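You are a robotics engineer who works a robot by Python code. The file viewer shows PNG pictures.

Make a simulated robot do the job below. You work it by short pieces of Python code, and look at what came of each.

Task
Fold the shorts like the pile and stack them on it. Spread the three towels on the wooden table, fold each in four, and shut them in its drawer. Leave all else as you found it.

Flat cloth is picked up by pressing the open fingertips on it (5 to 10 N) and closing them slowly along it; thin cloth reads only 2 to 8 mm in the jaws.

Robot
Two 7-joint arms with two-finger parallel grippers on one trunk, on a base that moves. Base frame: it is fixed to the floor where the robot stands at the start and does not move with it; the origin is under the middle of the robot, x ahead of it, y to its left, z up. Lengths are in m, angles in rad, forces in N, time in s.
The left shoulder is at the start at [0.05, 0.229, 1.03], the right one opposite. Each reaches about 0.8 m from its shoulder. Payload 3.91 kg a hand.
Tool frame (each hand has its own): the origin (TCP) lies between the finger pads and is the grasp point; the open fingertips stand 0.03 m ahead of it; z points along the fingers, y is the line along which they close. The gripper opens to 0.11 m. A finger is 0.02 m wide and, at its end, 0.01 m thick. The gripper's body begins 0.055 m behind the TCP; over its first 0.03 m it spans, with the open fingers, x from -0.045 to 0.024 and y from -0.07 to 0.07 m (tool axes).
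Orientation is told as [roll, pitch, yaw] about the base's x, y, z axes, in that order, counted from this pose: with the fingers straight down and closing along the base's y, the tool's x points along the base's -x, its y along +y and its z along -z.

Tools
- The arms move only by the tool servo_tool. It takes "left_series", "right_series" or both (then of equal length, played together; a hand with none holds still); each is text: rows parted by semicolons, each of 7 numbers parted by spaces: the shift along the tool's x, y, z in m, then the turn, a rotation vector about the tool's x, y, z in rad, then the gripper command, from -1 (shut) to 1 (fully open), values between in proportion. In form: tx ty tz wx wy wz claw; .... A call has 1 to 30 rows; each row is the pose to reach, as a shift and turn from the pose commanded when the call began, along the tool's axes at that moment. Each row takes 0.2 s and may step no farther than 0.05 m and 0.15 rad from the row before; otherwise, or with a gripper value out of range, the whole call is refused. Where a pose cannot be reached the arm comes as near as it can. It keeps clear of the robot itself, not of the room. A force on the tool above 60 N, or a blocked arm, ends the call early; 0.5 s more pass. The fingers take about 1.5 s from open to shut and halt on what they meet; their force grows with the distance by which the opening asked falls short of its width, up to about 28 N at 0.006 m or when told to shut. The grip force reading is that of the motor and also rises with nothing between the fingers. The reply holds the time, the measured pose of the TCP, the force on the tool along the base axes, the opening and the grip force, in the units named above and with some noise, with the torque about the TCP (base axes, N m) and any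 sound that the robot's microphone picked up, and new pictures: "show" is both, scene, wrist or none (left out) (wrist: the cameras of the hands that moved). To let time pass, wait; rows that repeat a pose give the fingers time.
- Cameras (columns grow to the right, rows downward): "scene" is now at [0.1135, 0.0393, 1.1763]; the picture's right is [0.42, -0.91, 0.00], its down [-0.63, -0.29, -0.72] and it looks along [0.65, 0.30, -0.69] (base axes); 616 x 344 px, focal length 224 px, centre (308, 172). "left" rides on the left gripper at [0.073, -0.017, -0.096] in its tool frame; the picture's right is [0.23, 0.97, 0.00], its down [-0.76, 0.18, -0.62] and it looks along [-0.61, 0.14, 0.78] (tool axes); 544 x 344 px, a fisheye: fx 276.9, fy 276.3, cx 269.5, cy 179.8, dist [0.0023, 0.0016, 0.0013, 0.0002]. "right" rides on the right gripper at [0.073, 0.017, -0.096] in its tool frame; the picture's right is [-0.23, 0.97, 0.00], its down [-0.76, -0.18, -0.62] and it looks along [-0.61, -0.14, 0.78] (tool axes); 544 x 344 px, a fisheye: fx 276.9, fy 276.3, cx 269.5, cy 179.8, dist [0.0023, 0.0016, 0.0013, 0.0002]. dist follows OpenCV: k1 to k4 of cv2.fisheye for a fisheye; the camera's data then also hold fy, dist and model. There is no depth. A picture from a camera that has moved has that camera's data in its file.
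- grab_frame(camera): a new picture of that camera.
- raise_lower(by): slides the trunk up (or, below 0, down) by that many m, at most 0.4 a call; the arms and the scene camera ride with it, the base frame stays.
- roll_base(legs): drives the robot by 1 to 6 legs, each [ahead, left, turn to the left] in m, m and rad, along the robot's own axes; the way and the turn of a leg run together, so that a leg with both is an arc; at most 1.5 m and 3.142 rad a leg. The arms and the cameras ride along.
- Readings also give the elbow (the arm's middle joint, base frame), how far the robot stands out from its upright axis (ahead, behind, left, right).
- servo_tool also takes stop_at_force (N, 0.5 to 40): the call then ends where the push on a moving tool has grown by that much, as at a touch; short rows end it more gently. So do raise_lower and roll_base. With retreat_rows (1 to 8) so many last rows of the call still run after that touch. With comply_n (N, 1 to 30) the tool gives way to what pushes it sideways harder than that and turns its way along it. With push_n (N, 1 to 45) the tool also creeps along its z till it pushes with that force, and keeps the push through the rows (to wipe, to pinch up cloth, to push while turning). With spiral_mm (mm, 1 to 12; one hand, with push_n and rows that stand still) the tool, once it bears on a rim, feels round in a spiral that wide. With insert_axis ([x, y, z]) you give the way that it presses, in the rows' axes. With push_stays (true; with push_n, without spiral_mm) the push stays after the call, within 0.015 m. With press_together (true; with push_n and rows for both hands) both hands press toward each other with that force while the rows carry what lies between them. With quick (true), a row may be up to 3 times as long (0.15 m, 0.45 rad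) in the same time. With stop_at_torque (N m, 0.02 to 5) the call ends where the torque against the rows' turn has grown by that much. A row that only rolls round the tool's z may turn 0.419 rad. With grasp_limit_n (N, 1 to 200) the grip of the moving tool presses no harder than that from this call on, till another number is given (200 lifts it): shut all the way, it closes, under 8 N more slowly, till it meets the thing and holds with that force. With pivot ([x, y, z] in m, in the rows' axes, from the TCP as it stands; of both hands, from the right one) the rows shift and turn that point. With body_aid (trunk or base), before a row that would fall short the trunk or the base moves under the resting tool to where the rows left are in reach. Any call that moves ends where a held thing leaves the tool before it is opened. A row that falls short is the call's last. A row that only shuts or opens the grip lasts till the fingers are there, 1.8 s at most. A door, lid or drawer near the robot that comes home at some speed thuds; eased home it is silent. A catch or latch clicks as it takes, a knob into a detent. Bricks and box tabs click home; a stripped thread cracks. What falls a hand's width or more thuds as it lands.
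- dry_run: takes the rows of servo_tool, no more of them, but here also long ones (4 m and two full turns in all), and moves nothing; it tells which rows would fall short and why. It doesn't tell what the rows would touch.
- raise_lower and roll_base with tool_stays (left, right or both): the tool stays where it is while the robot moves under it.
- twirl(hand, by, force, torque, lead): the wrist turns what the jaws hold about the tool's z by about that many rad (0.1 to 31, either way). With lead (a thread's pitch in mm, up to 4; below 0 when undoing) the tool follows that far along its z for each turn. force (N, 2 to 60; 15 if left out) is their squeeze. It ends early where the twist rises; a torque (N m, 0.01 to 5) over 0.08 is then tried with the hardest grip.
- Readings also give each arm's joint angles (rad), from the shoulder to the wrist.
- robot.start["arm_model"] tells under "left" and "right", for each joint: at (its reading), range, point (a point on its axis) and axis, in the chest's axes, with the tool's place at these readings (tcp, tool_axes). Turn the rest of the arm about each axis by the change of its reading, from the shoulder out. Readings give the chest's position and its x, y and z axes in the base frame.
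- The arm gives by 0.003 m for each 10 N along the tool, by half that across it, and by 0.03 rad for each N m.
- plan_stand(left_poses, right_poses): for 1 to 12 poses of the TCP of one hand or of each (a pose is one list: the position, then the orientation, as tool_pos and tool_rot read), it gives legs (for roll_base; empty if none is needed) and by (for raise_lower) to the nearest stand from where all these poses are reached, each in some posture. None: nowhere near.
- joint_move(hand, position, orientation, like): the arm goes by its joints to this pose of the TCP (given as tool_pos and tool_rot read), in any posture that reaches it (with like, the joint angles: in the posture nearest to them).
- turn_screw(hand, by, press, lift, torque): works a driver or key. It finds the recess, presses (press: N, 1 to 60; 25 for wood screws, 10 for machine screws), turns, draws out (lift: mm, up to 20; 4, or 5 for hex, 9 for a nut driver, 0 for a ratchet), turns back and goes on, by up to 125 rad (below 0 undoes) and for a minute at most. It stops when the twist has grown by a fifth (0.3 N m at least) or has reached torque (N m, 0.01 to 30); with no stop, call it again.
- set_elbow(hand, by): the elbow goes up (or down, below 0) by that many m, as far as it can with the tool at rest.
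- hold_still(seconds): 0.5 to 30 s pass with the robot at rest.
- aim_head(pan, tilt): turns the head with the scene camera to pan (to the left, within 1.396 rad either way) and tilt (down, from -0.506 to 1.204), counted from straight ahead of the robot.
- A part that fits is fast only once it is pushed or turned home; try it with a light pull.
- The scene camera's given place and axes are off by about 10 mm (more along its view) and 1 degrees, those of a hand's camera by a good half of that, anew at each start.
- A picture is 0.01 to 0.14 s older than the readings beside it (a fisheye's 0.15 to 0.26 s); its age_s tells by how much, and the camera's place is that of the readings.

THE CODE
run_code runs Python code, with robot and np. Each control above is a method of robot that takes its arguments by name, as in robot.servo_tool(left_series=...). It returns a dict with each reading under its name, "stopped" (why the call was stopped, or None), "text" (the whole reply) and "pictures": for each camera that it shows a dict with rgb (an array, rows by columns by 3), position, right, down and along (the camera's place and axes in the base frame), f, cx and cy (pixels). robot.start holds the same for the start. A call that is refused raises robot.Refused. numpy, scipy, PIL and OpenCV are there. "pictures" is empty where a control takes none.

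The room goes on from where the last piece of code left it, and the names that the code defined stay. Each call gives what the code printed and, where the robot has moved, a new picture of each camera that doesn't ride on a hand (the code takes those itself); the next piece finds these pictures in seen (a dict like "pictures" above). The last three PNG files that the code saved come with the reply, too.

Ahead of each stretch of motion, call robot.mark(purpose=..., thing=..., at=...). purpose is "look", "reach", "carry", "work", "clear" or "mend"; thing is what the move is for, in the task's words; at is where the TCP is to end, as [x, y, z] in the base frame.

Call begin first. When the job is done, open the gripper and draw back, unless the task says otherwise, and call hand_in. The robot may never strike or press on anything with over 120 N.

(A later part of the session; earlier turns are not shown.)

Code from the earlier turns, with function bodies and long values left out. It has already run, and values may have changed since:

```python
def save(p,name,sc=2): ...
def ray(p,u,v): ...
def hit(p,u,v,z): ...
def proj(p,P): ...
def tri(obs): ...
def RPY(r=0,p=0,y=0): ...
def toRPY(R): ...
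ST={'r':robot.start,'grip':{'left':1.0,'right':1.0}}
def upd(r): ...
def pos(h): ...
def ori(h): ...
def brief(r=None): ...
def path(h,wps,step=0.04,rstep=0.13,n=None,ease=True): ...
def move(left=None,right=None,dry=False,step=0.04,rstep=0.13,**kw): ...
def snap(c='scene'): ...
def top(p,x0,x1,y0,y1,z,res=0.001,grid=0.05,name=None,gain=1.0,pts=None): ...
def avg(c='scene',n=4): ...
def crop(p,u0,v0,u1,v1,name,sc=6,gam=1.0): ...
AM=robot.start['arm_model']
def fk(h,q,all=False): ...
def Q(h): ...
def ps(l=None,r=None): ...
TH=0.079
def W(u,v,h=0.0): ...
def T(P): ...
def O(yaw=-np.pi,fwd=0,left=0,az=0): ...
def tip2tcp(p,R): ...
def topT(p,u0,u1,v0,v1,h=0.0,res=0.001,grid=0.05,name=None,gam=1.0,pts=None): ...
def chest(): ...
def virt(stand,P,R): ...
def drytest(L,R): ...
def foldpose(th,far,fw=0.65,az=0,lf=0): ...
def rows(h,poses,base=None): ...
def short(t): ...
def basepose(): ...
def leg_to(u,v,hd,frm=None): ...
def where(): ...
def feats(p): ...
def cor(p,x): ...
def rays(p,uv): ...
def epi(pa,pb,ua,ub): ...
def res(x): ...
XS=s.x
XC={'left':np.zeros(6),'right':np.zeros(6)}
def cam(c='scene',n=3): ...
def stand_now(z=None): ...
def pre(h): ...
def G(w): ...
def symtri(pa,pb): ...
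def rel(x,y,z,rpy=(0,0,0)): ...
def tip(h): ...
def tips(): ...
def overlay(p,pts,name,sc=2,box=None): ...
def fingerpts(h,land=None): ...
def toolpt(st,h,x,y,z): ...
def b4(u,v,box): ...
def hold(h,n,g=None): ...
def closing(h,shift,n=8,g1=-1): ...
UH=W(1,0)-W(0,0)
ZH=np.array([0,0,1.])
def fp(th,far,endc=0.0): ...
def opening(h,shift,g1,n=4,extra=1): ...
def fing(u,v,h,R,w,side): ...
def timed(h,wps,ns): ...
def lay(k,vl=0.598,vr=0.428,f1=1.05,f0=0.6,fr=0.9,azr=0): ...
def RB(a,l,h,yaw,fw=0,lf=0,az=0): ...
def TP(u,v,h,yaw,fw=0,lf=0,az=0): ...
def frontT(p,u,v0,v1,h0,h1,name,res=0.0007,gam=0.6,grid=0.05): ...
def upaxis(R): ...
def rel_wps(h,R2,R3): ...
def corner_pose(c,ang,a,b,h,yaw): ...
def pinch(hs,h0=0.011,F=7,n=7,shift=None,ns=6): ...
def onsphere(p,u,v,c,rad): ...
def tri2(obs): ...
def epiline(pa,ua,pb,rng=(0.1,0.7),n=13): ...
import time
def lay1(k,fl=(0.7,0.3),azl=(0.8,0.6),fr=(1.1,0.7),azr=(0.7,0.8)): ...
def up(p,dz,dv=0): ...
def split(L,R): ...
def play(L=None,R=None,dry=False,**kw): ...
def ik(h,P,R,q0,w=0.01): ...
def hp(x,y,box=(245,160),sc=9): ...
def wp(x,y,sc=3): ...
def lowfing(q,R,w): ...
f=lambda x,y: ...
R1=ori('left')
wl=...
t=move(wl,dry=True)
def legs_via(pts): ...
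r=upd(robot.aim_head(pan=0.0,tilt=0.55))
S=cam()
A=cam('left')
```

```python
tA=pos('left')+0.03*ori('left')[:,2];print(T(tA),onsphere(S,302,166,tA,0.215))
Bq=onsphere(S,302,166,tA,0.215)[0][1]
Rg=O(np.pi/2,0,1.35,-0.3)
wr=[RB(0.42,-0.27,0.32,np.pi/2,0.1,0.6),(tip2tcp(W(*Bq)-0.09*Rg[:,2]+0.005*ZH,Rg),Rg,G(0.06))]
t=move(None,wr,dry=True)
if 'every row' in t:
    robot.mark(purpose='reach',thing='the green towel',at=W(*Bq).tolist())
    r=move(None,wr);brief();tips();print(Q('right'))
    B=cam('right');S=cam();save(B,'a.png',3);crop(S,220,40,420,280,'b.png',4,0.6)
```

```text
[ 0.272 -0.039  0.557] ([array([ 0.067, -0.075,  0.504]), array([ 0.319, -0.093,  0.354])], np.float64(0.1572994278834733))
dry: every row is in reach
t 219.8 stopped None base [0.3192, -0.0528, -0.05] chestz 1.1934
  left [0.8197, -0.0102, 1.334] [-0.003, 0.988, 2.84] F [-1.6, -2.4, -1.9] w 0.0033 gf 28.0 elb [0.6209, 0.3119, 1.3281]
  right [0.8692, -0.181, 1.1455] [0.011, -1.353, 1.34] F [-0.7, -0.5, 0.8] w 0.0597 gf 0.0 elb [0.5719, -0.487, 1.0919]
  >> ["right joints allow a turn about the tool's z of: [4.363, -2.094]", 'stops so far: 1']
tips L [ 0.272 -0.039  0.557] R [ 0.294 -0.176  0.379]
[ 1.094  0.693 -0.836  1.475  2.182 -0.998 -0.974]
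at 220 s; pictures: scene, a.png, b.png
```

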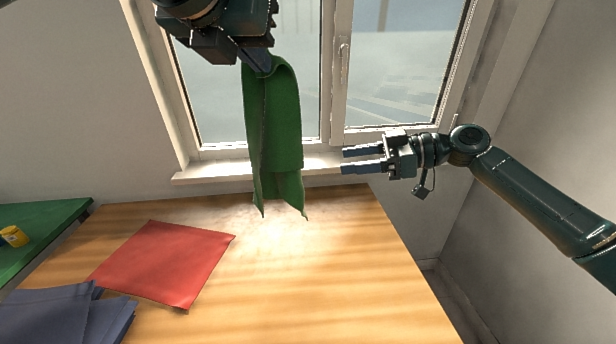

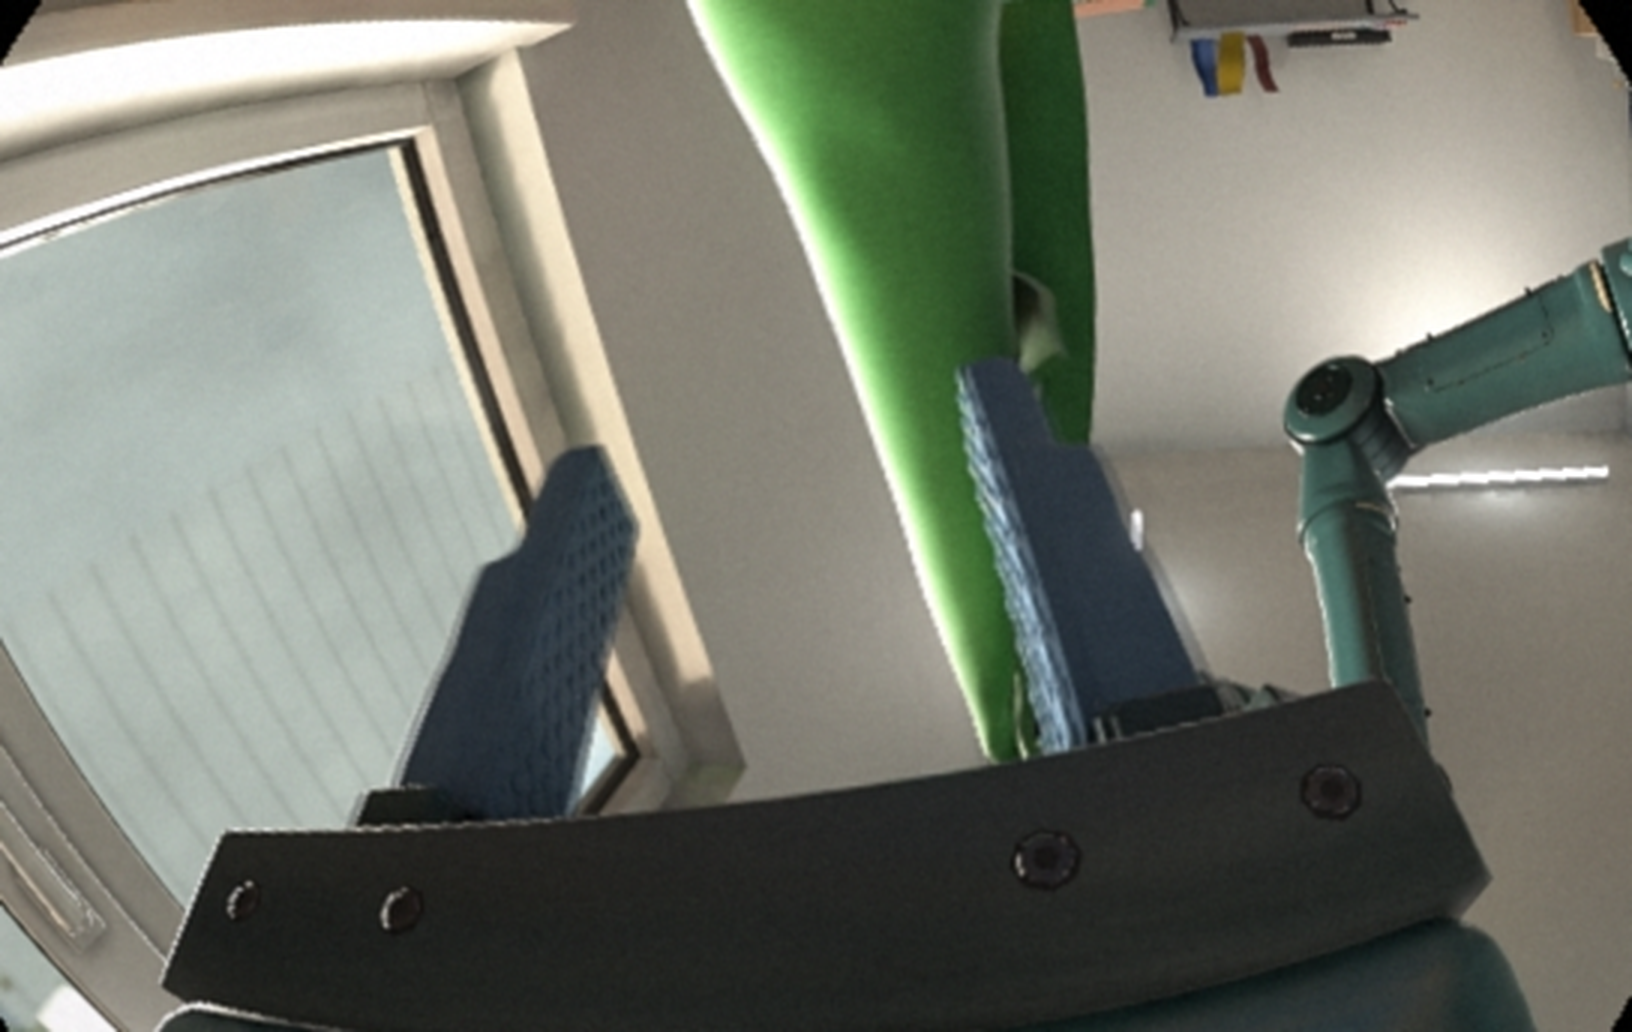

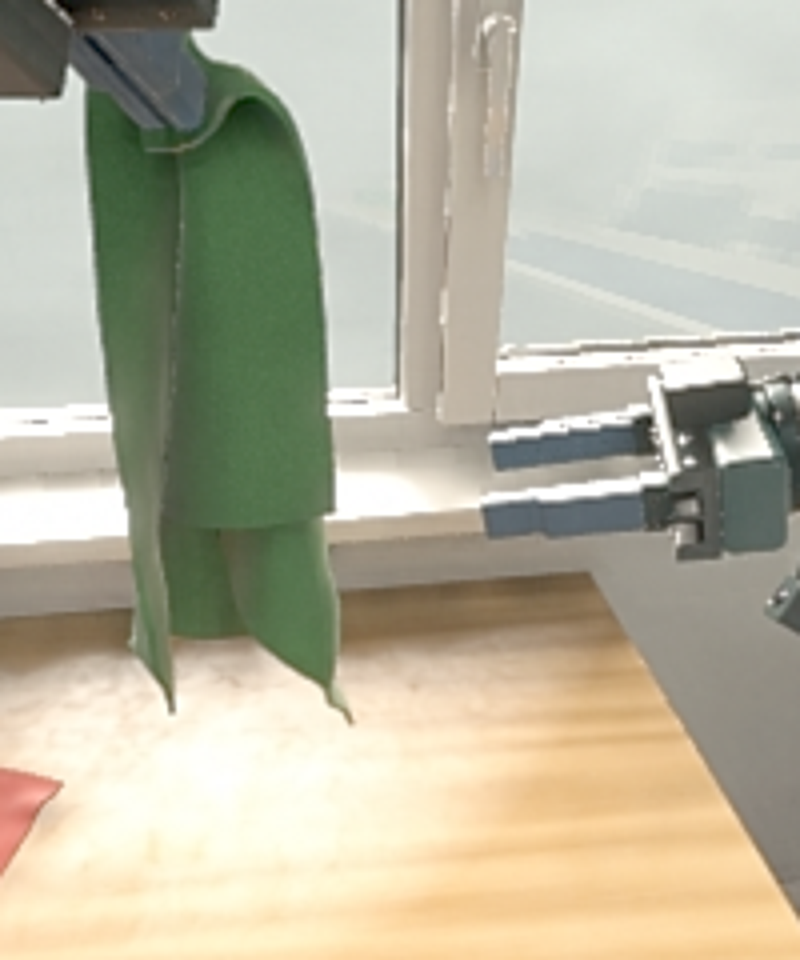

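```python
def cam(c='scene',n=3):
    if c!='scene': time.sleep(0.3)
    p=avg(c,n);q=cor(p,XS if c=='scene' else XC[c]);q['raw']=p;q['state']=ST['r'];return q
B=cam('right');S=cam()
uvB=hp(334,511,(220,40),4);E=epiline(S,uvB,B,(0.36,0.5),15)
for X in E: print(T(X),(proj(B,X)*3).round(0))
Bg=dict(B);Bg['rgb']=(255*(B['rgb']/255.)**0.6).astype(np.uint8)
overlay(Bg,[(X,(255,0,0)) for X in E],'a.png',7,(260,30,400,170));crop(S,250,120,330,230,'b.png',8,0.6)
```

```text
[ 0.205 -0.086  0.419] [1262.  434.]
[ 0.214 -0.087  0.414] [1230.  419.]
[ 0.222 -0.087  0.409] [1198.  403.]
[ 0.231 -0.088  0.403] [1164.  387.]
[ 0.239 -0.089  0.398] [1129.  372.]
[ 0.248 -0.089  0.393] [1093.  356.]
[ 0.256 -0.09   0.388] [1057.  341.]
[ 0.265 -0.091  0.383] [1020.  325.]
[ 0.273 -0.091  0.378] [983. 311.]
[ 0.282 -0.092  0.373] [946. 296.]
[ 0.291 -0.093  0.367] [909. 282.]
[ 0.299 -0.093  0.362] [872. 268.]
[ 0.308 -0.094  0.357] [835. 255.]
[ 0.316 -0.095  0.352] [799. 243.]
[ 0.325 -0.095  0.347] [763. 231.]
at 221 s; pictures: a.png, b.png
```

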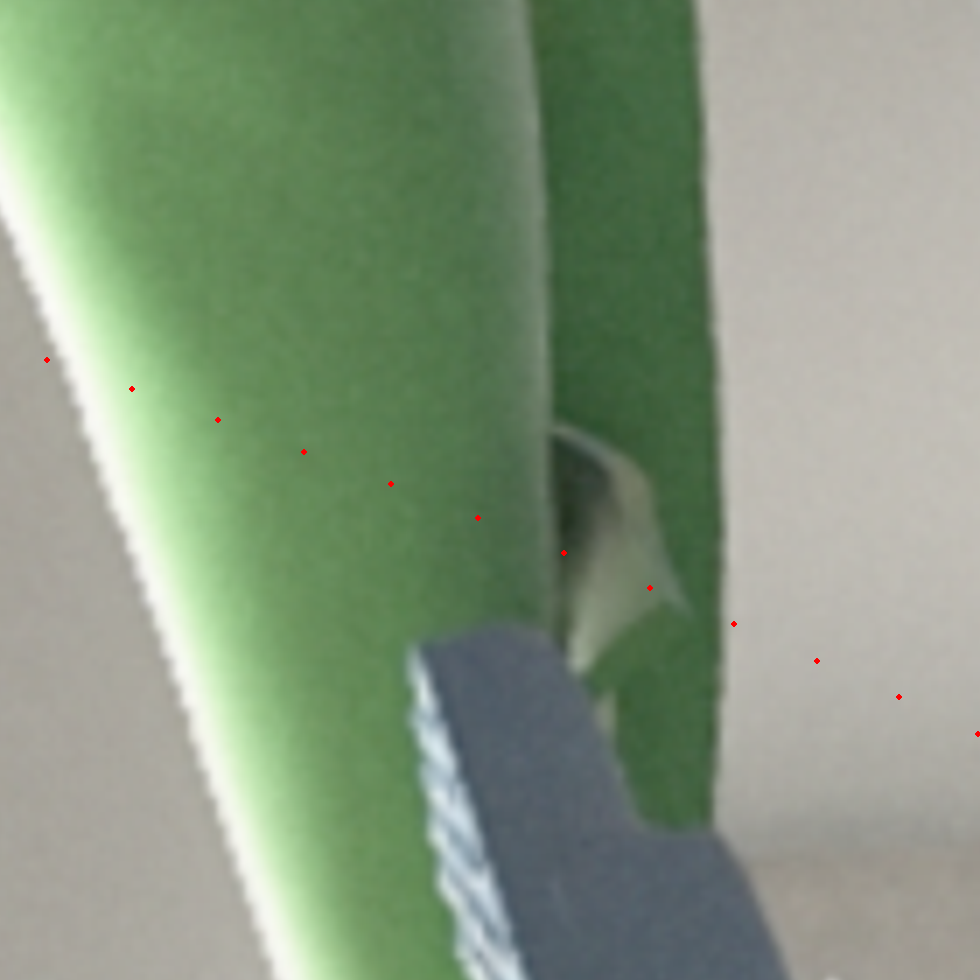

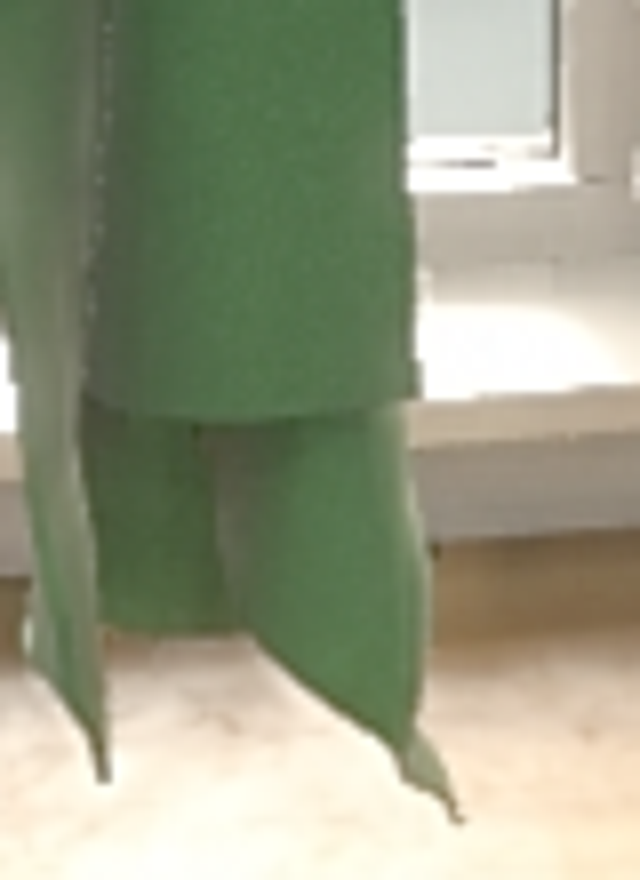

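```python
def match(pa,ua,pb,curve,rng=(0.3,0.6)):
    E=np.array(epiline(pa,ua,pb,rng,600));uv=proj(pb,E);C=np.array(curve,float)
    C=np.concatenate([np.linspace(C[i],C[i+1],30) for i in range(len(C)-1)])
    D=np.linalg.norm(uv[:,None]-C[None],axis=2);i=np.unravel_index(D.argmin(),D.shape);return T(E[i[0]]),round(D.min(),1)
cv_=[hp(x,y,(260,30),7) for x,y in((692,614),(660,540),(645,480),(610,445),(555,425))]
for x,y in((420,398),(380,403),(320,413),(240,418),(160,415)): print(match(S,hp(x,y,(250,120),8),B,cv_))
cv2_=[hp(x,y,(260,30),7) for x,y in((525,0),(548,200),(552,430),(560,640))]
for x,y in((410,420),(425,500),(430,600)): print('lobe',match(S,hp(x,y,(250,120),8),B,cv2_))
Bq,res_=tri2([(S,*uvB),(B,*hp(692,614,(260,30),7))]);print(Bq,res_)
```

```text
(array([ 0.254, -0.088,  0.385]), np.float64(0.2))
(array([ 0.256, -0.079,  0.383]), np.float64(0.0))
(array([ 0.258, -0.064,  0.38 ]), np.float64(0.1))
(array([ 0.262, -0.045,  0.378]), np.float64(2.3))
(array([ 0.263, -0.027,  0.38 ]), np.float64(4.1))
lobe (array([ 0.265, -0.086,  0.372]), np.float64(0.1))
lobe (array([ 0.261, -0.089,  0.351]), np.float64(0.4))
lobe (array([ 0.257, -0.089,  0.323]), np.float64(1.5))
[ 0.252 -0.09   0.391] [[0.1, -0.2], [0.2, -0.5]]
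at 221 s; pictures: none, as the robot has not moved
```

```python
Rg=O(np.pi/2,0,1.5,-0.2);wg=0.03
far=Rg[:,1]*np.sign(Rg[:,1]@UH)
Fp=W(0.252,-0.09,0.398)+0.022*Rg[:,2]+(0.005-wg/2)*far
pre_=tip2tcp(Fp-0.042*Rg[:,2],Rg);gr=tip2tcp(Fp,Rg)
t=move(None,[(pre_,Rg,G(wg)),(gr,Rg)],dry=True)
if 'every row' in t:
    B0=B;r=move(None,[(pre_-0.02*Rg[:,2],Rg,G(wg)),(pre_,Rg,G(wg))]);tips();time.sleep(0.6)
    B=cam('right');S=cam();Bg=dict(B);Bg['rgb']=(255*(B['rgb']/255.)**0.7).astype(np.uint8)
    ax=[(Fp+Rg@[sx*0.01,sy*wg/2,0],(255,255,0)) for sx in(-1,1) for sy in(-1,1)]+[(W(*Bq),(255,0,0))]
    overlay(Bg,ax,'a.png',5,(160,20,380,220));overlay(S,ax,'b.png',7,(240,110,380,230))
```

```text
dry: every row is in reach
tips L [ 0.272 -0.039  0.557] R [ 0.238 -0.108  0.4  ]
at 223 s; pictures: scene, a.png, b.png
```

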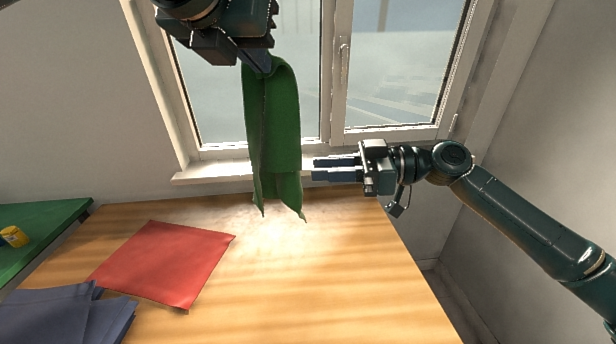

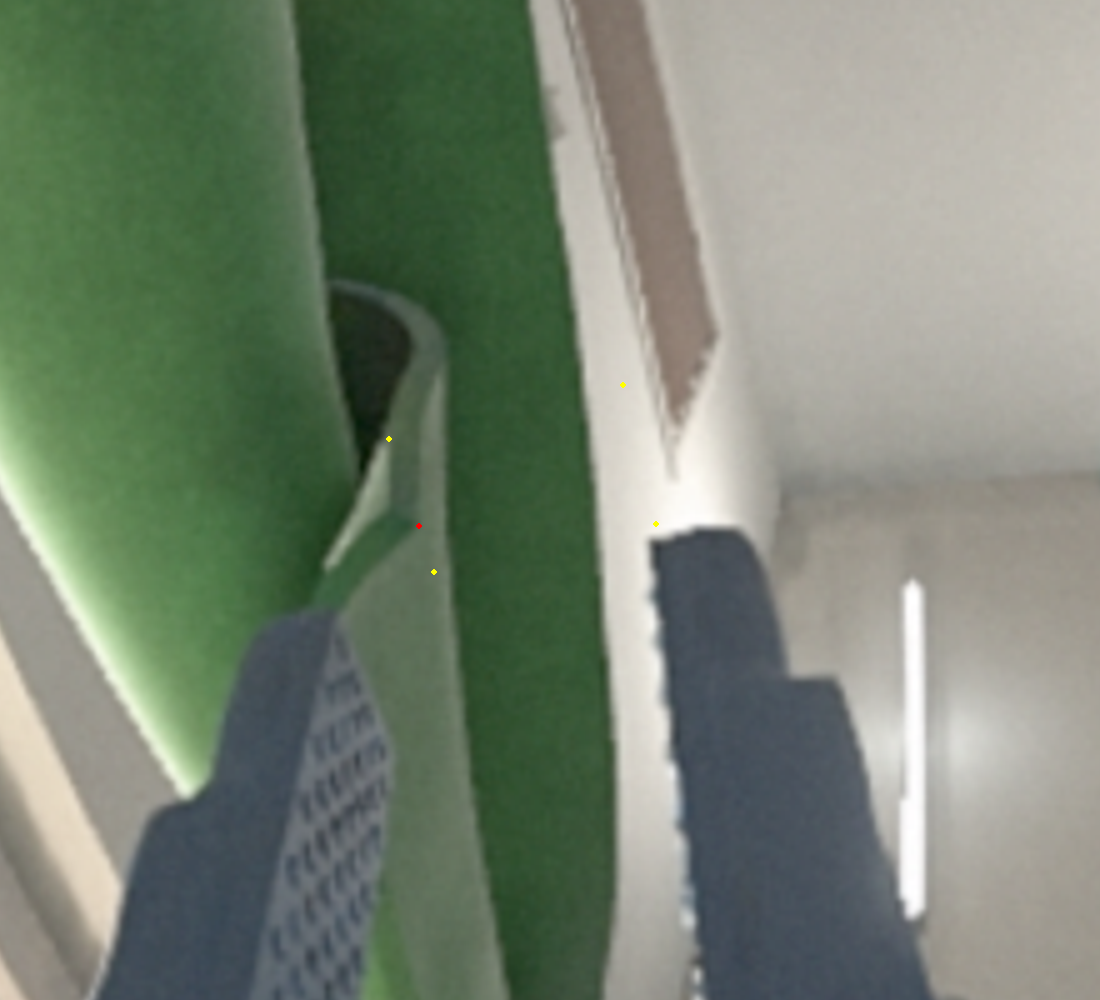

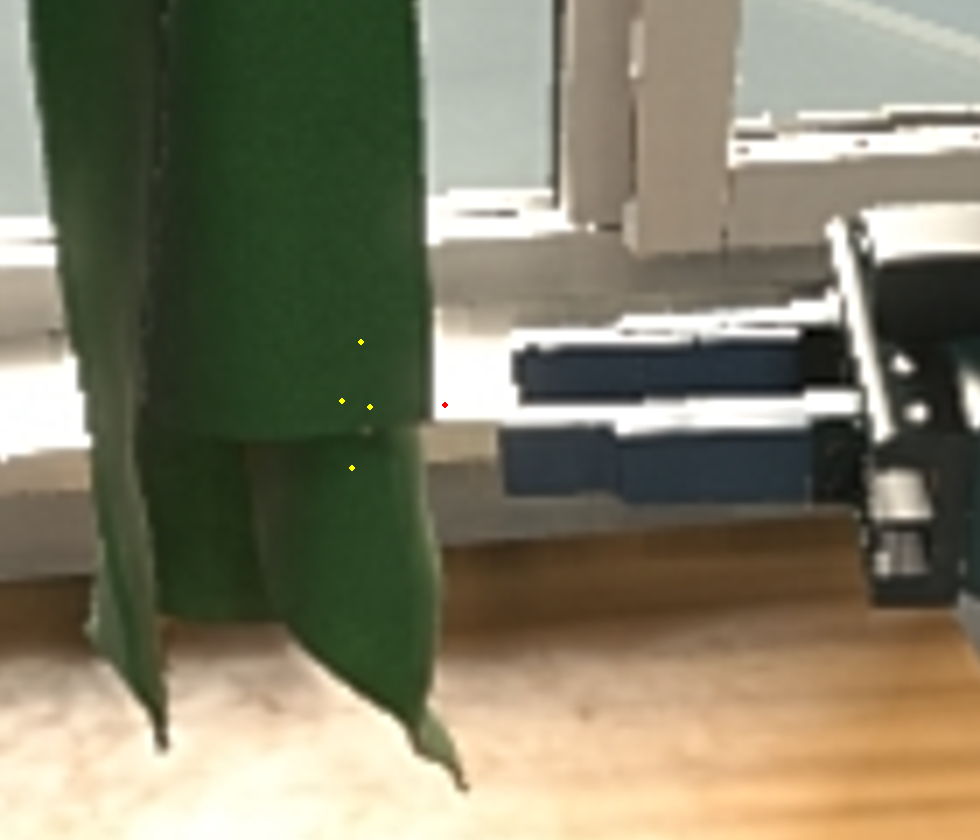

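```python
def farfing(u,v,h,R,w): 
    f=R[:,1]*np.sign(R[:,1]@UH);return W(u,v,h)-f*w/2-0.03*R[:,2]
Rg=O(np.pi/2,0,1.62,-0.15)
wr=[(farfing(0.243,-0.1,0.368,Rg,wg),Rg),(farfing(0.247,-0.068,0.366,Rg,wg),Rg),(farfing(0.263,-0.064,0.367,Rg,wg),Rg)]
R=timed('right',wr,[3,3,3]);t=play(None,R,dry=True)
if 'every row' in t:
    r=play(None,R);tips();time.sleep(0.6)
    B=cam('right');S=cam();crop(B,160,20,380,220,'a.png',5,0.7);crop(S,240,110,380,230,'b.png',7,0.7)
```

```text
dry: every row is in reach
tips L [ 0.272 -0.039  0.557] R [ 0.249 -0.062  0.367]
at 226 s; pictures: scene, a.png, b.png
```

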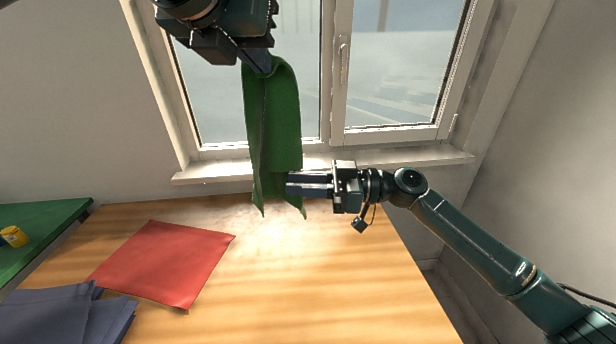

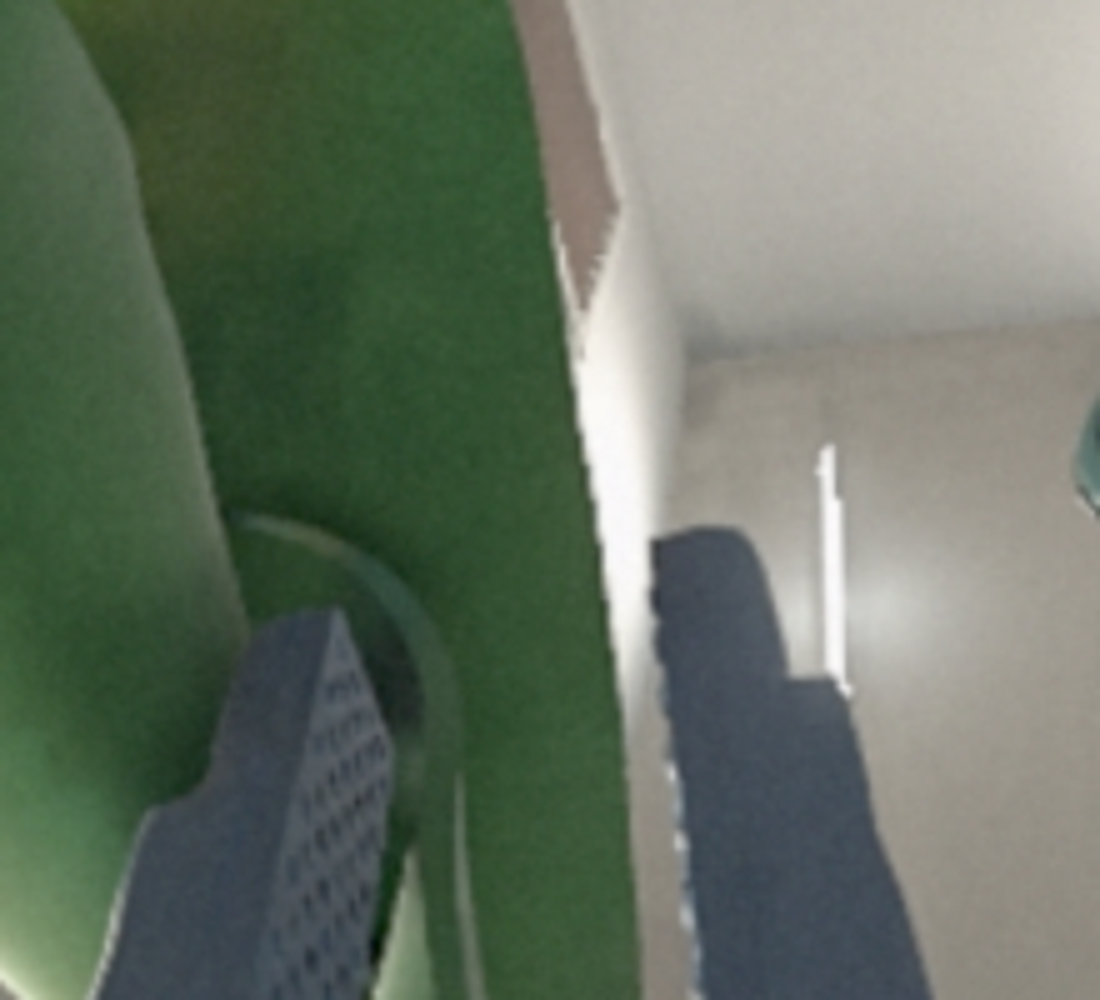

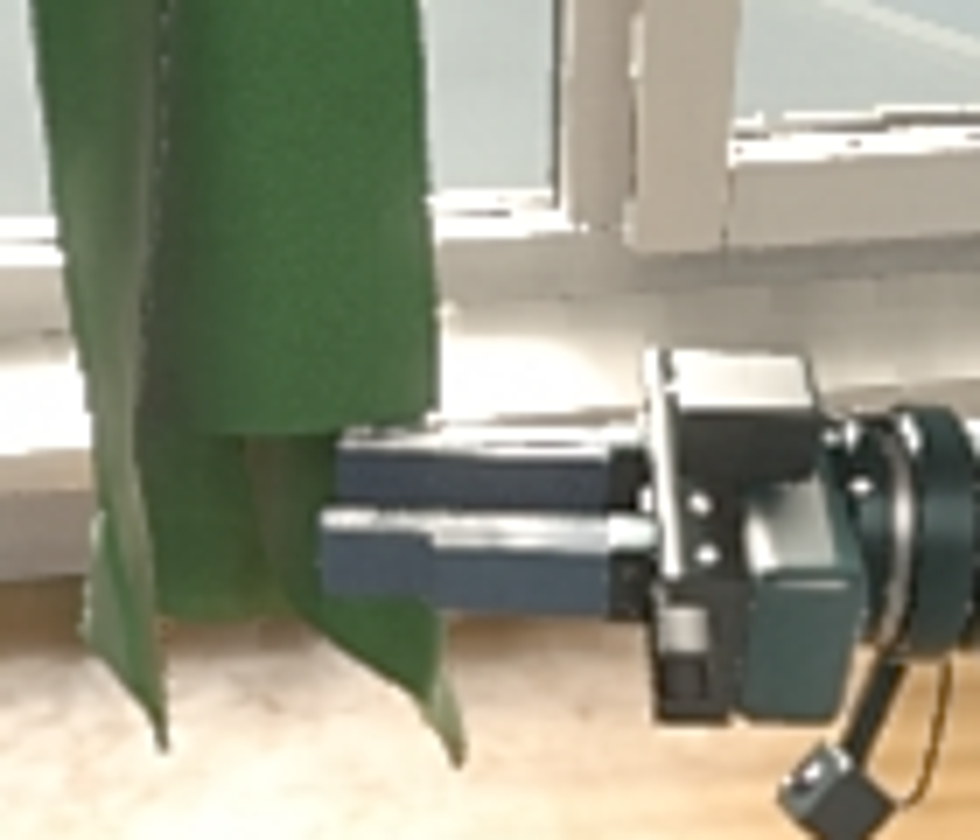

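```python
p=pos('right');Rg=ori('right');p1=p+0.032*ZH+0.001*UH
R=timed('right',[(p1,Rg),(p1,Rg),(p1-0.002*UH,Rg,-1),(p1-0.002*UH,Rg,-1)],[4,1,3,2])
r=play(None,R);brief();tips()
B=cam('right');S=cam();crop(B,160,20,380,300,'a.png',4,0.7);crop(S,240,110,380,230,'b.png',7,0.7)
```

```text
t 242.7 stopped None base [0.3192, -0.0528, -0.05] chestz 1.1942
  left [0.8197, -0.0102, 1.3339] [-0.003, 0.988, 2.838] F [-1.5, -2.5, -2.0] w 0.0033 gf 28.3 elb [0.6209, 0.3119, 1.3281]
  right [0.818, -0.0715, 1.1574] [3.107, -1.524, -1.604] F [-0.8, -0.6, 1.0] w 0.0036 gf 11.3 elb [0.5841, -0.4342, 1.0409]
  >> ["right joints allow a turn about the tool's z of: [4.363, -2.094]", 'stops so far: 1']
tips L [ 0.272 -0.039  0.557] R [ 0.247 -0.061  0.399]
at 243 s; pictures: scene, a.png, b.png
```

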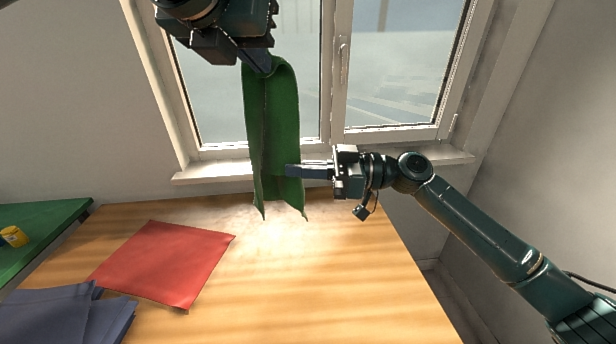

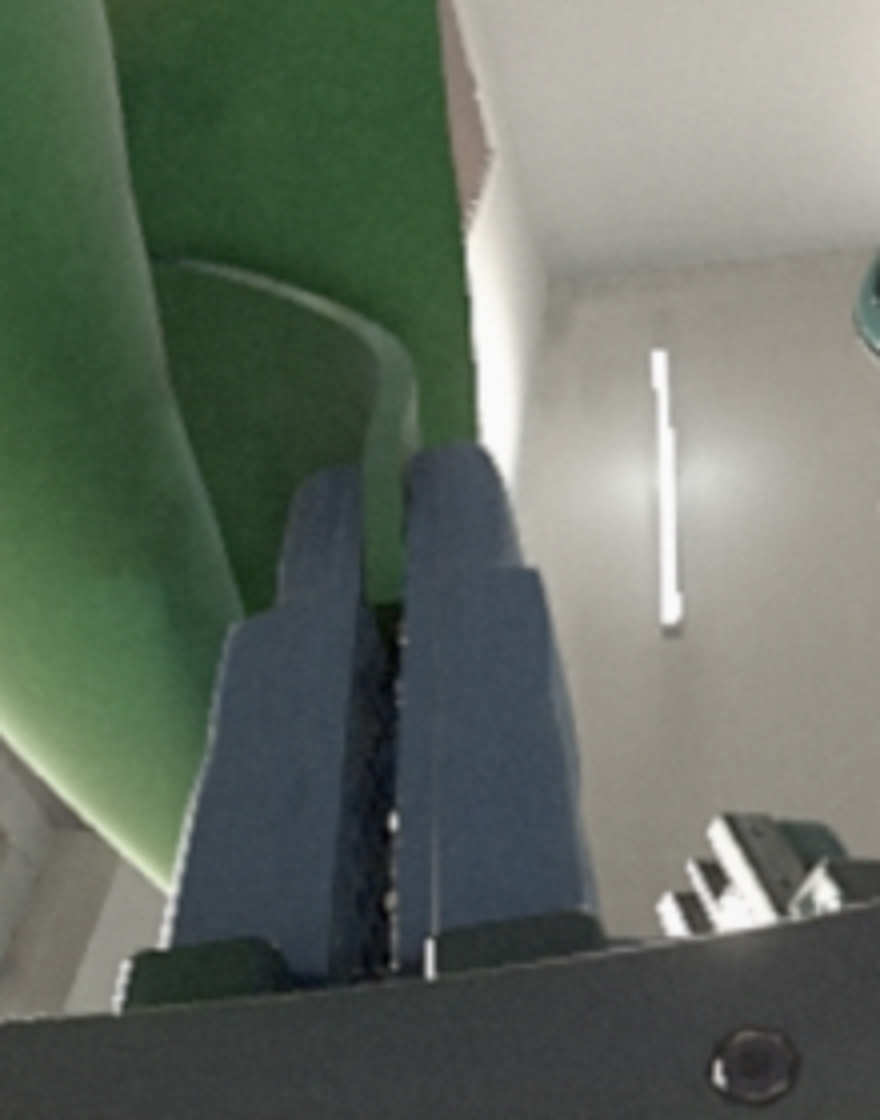

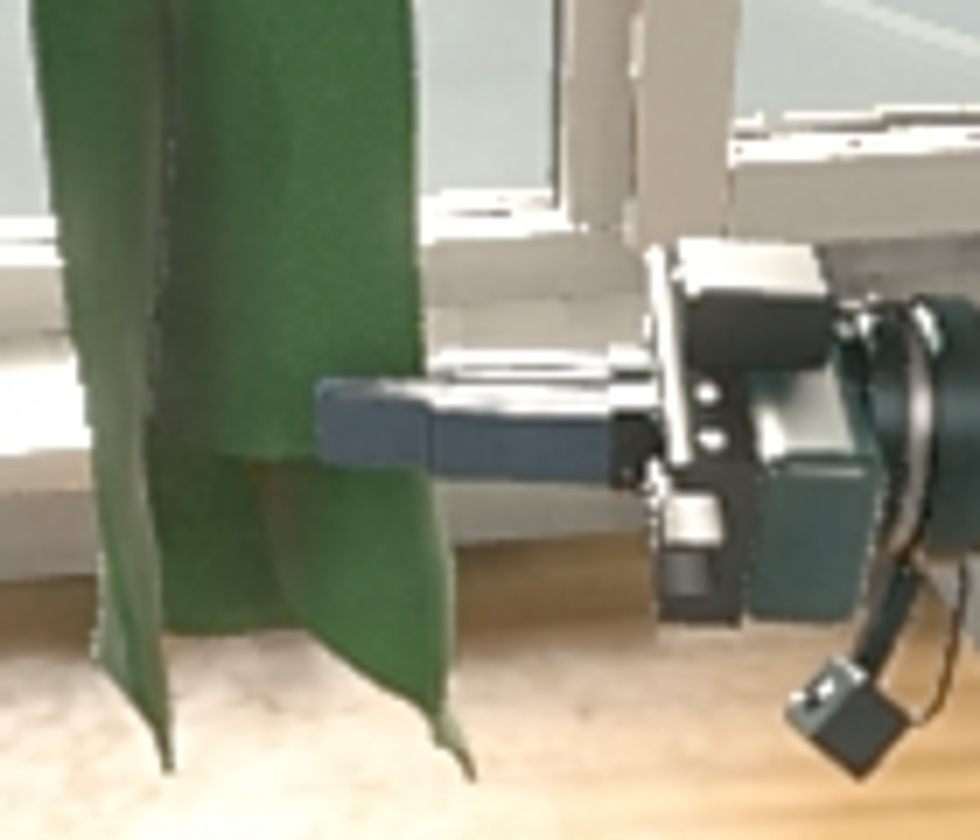

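```python
import inspect, time
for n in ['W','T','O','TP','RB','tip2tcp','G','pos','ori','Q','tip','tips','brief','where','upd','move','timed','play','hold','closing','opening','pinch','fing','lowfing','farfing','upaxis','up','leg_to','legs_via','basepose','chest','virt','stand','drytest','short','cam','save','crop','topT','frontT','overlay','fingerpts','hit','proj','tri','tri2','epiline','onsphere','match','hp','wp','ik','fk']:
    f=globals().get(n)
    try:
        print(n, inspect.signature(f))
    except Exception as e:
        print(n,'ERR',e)
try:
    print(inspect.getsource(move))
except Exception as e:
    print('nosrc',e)
print(brief() if True else '')
ps=cam('scene'); save(ps,'s.png',2)
pl=cam('left'); save(pl,'l.png',2)
pr=cam('right'); save(pr,'r.png',2)
```

```text
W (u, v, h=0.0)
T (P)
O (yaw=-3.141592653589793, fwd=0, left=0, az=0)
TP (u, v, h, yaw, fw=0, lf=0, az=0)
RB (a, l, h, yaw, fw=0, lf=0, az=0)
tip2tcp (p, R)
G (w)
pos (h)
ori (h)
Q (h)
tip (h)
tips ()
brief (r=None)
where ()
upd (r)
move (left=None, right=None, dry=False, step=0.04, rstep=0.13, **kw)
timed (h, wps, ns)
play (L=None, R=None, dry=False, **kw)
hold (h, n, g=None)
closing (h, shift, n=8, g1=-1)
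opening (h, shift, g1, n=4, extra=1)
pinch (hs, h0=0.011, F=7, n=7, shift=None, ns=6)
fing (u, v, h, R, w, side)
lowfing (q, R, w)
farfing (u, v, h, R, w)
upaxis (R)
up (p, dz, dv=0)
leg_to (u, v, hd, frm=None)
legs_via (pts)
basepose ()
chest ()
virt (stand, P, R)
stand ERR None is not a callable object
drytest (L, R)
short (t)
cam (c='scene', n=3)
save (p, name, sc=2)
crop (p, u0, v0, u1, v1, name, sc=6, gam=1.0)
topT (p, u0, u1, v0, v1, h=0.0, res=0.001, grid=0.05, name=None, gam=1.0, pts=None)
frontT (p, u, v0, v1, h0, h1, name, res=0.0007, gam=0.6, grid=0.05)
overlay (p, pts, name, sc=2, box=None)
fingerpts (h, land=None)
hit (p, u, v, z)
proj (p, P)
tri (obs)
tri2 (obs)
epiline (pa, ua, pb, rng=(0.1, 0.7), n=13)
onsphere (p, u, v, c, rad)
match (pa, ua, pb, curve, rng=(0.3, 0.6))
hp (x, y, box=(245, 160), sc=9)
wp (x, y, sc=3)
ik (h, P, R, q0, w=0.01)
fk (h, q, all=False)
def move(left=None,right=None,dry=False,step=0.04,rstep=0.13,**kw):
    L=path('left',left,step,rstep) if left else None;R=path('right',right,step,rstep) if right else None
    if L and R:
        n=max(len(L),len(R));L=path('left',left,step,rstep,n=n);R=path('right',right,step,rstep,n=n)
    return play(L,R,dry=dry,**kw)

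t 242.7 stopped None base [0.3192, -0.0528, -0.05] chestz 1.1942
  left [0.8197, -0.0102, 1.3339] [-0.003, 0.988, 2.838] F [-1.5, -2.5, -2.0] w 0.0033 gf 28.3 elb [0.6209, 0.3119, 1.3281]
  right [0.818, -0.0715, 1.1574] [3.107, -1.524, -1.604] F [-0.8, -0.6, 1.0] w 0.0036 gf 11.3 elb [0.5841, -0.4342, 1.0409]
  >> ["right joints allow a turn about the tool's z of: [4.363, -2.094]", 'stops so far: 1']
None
at 243 s; pictures: s.png, l.png, r.png
```

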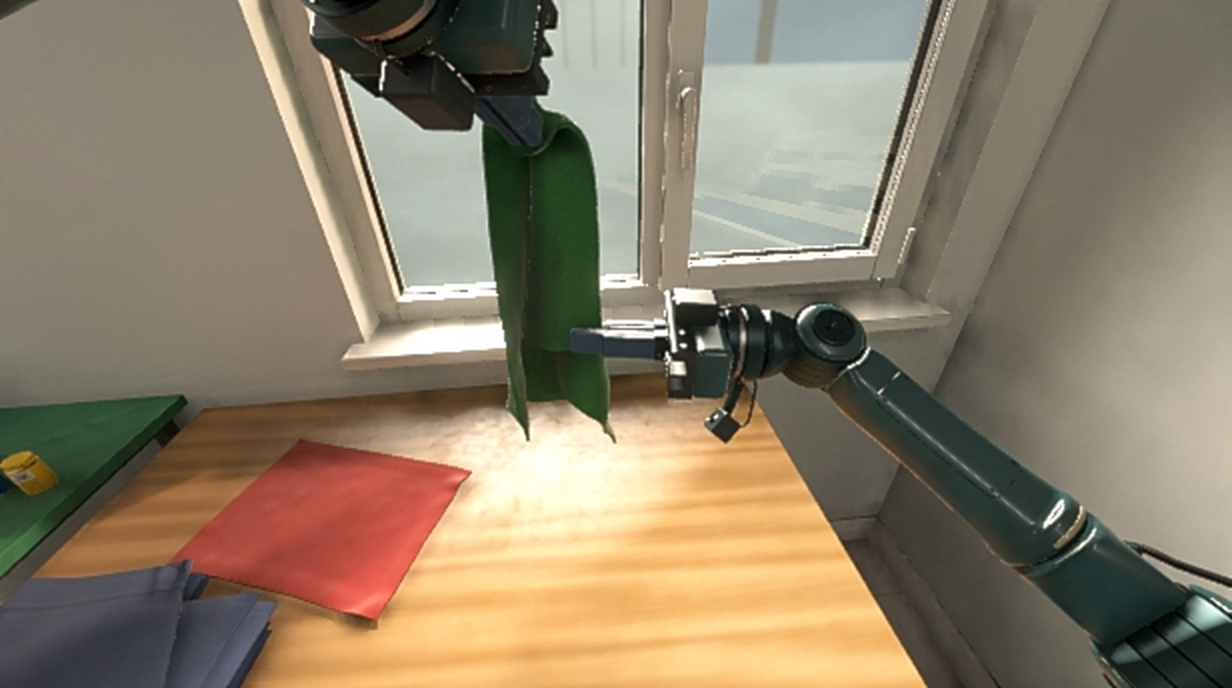

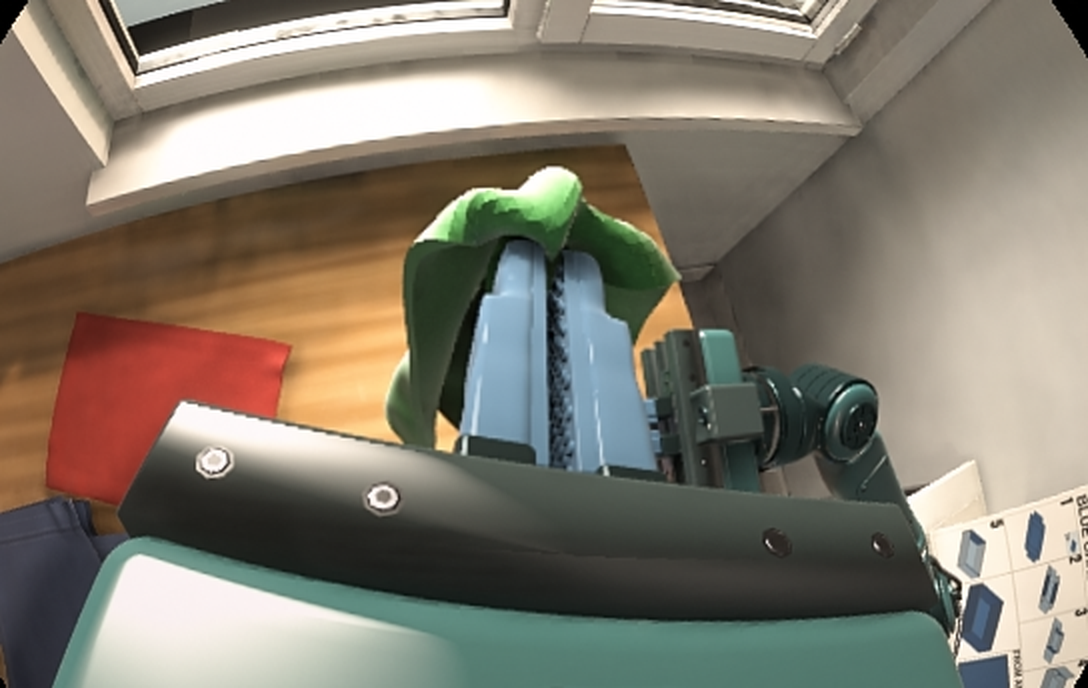

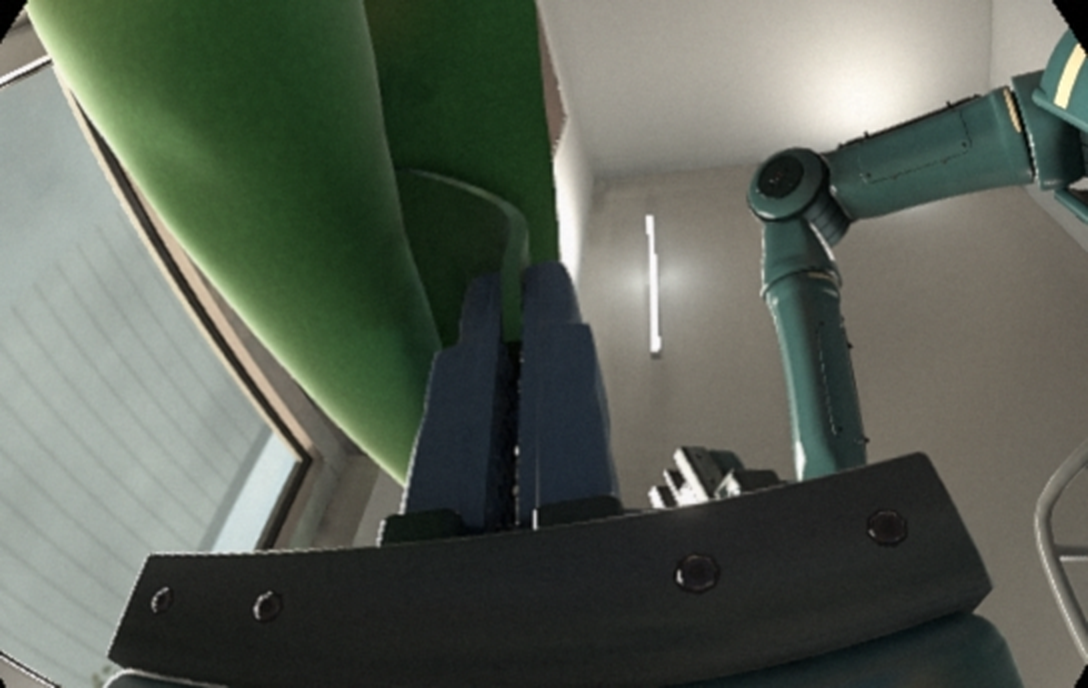

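```python
where();tips()
def layG(k,vc,uf=0.075,fl=(1.0,0.55),fr=(0.85,0.95),azl=(-0.3,-0.3),azr=(0,0)):
    u=uf+0.385*(1-k);h=0.025+0.35*(1-k);m=lambda a:a[0]+(a[1]-a[0])*k
    return TP(u,vc+0.098,h,-np.pi,m(fl),0,m(azl)),TP(u,vc-0.1,h,np.pi/2,m(fr),0.15*(1-k),m(azr))
for st_ in [(-0.254,-0.037,-0.133,1.194),(-0.24,-0.06,-0.35,1.194),(-0.24,-0.06,-0.35,1.12)]:
    seq_=[layG(k,-0.272) for k in np.linspace(0,1,8)]
    L_=[(*virt(st_,*s[0]),-1) for s in seq_];R_=[(*virt(st_,*s[1]),-1) for s in seq_]
    print(st_,short(drytest(L_,R_)))
    for hh,S_ in (('left',L_),('right',R_)):
        q=Q(hh);out=[]
        for P_,Rm,_ in S_:
            q,e=ik(hh,P_,Rm,q);out.append(round(e,3))
        print(hh,out,np.round(q,2))
print(np.round(AM['left']['range'],2).tolist());print(np.round(AM['right']['range'],2).tolist());print(Q('left'),Q('right'))
```

```text
stand u,v,hd,z -0.255 -0.037 -0.132 1.1942 odo [0.3192, -0.0528, -0.05]
tips L [ 0.272 -0.039  0.557] R [ 0.247 -0.061  0.399]
(-0.254, -0.037, -0.133, 1.194) every row is in reach
left [np.float64(0.0), np.float64(0.0), np.float64(0.0), np.float64(0.0), np.float64(0.0), np.float64(0.0), np.float64(0.0), np.float64(0.0)] [ 1.15 -0.04 -1.98  1.78  0.52 -1.47 -1.23]
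right [np.float64(0.0), np.float64(0.0), np.float64(0.0), np.float64(0.0), np.float64(0.0), np.float64(0.0), np.float64(0.0), np.float64(0.0)] [ 0.36  1.3  -1.45  2.15 -0.65 -0.82  0.31]
(-0.24, -0.06, -0.35, 1.194) every row is in reach
left [np.float64(0.0), np.float64(0.0), np.float64(0.0), np.float64(0.0), np.float64(0.0), np.float64(0.0), np.float64(0.0), np.float64(0.0)] [ 1.08  0.2  -1.96  2.    0.42 -1.63 -1.09]
right [np.float64(0.0), np.float64(0.0), np.float64(0.0), np.float64(0.0), np.float64(0.0), np.float64(0.0), np.float64(0.0), np.float64(0.0)] [ 0.5   1.08 -1.48  2.11 -0.45 -0.77 -0.01]
(-0.24, -0.06, -0.35, 1.12) every row is in reach
left [np.float64(0.0), np.float64(0.0), np.float64(0.0), np.float64(0.0), np.float64(0.0), np.float64(0.0), np.float64(0.0), np.float64(0.0)] [ 1.27  0.18 -1.9   2.15  0.64 -1.72 -1.03]
right [np.float64(0.0), np.float64(0.0), np.float64(0.0), np.float64(0.0), np.float64(0.0), np.float64(0.0), np.float64(0.0), np.float64(0.0)] [ 0.79  1.19 -1.64  2.33 -0.25 -0.87 -0.07]
[[-1.15, 2.97], [-0.4, 2.57], [-2.57, 2.57], [0.03, 2.51], [-2.86, 2.86], [-2.01, 2.01], [-3.0, 3.0]]
[[-1.15, 2.97], [-0.4, 2.57], [-2.57, 2.57], [0.03, 2.51], [-2.86, 2.86], [-2.01, 2.01], [-3.0, 3.0]]
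[ 2.077  0.588 -1.342  1.845  1.262 -1.442 -2.084] [ 0.944  0.49  -0.792  1.609  2.241 -0.833 -1.061]
at 243 s; pictures: scene
```

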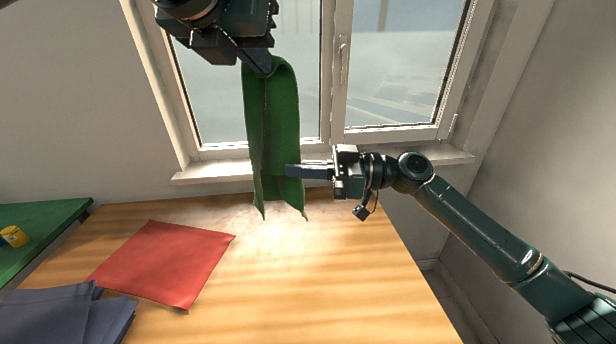

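```python
Lw=[(*TP(0.36,-0.115,0.505,-np.pi,1.0,0,-0.28),-1),(*TP(0.455,-0.174,0.41,-np.pi,1.0,0,-0.3),-1)]
Rw=[(*TP(0.35,-0.245,0.395,np.pi/2,0.4,0.9,-0.08),-1),(*TP(0.455,-0.364,0.41,np.pi/2,0.85,0.15,0),-1)]
L_=timed('left',Lw,[8,8]);R_=timed('right',Rw,[8,8])
print([round(np.linalg.norm((a[0]+0.03*a[1][:,2])-(b[0]+0.03*b[1][:,2])),3) for a,b in zip(L_,R_)])
t=play(L_,R_,dry=True);print(t)
if 'every row' in str(t):
    robot.mark(purpose='work',thing='green towel (spread)',at=Rw[-1][0].tolist())
    r=play(L_,R_);brief();tips()
    r=upd(robot.aim_head(pan=-0.3,tilt=0.62))
    ps=cam('scene'); save(ps,'s.png',2)
    pl=cam('left'); save(pl,'l.png',2)
    pr=cam('right'); save(pr,'r.png',2)
```

```text
[np.float64(0.161), np.float64(0.162), np.float64(0.162), np.float64(0.163), np.float64(0.165), np.float64(0.167), np.float64(0.169), np.float64(0.171), np.float64(0.172), np.float64(0.173), np.float64(0.175), np.float64(0.177), np.float64(0.18), np.float64(0.183), np.float64(0.186), np.float64(0.19)]
dry: every row is in reach
every row is in reach
t 246.5 stopped None base [0.3192, -0.0528, -0.05] chestz 1.1942
  left [1.0122, -0.1322, 1.1861] [-0.002, 1.002, 2.925] F [-1.7, -2.9, -1.8] w 0.0033 gf 28.3 elb [0.6849, 0.147, 1.251]
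  right [1.0287, -0.3341, 1.1886] [-0.857, -0.134, 1.705] F [-0.4, 0.3, -0.2] w 0.0033 gf 10.7 elb [0.6179, -0.4539, 1.2112]
  >> ["left joints allow a turn about the tool's z of: [0.873, -5.76]", "right joints allow a turn about the tool's z of: [4.363, -1.745]", 'stops so far: 1']
tips L [ 0.456 -0.174  0.41 ] R [ 0.454 -0.365  0.409]
at 250 s; pictures: scene, s.png, l.png, r.png
```

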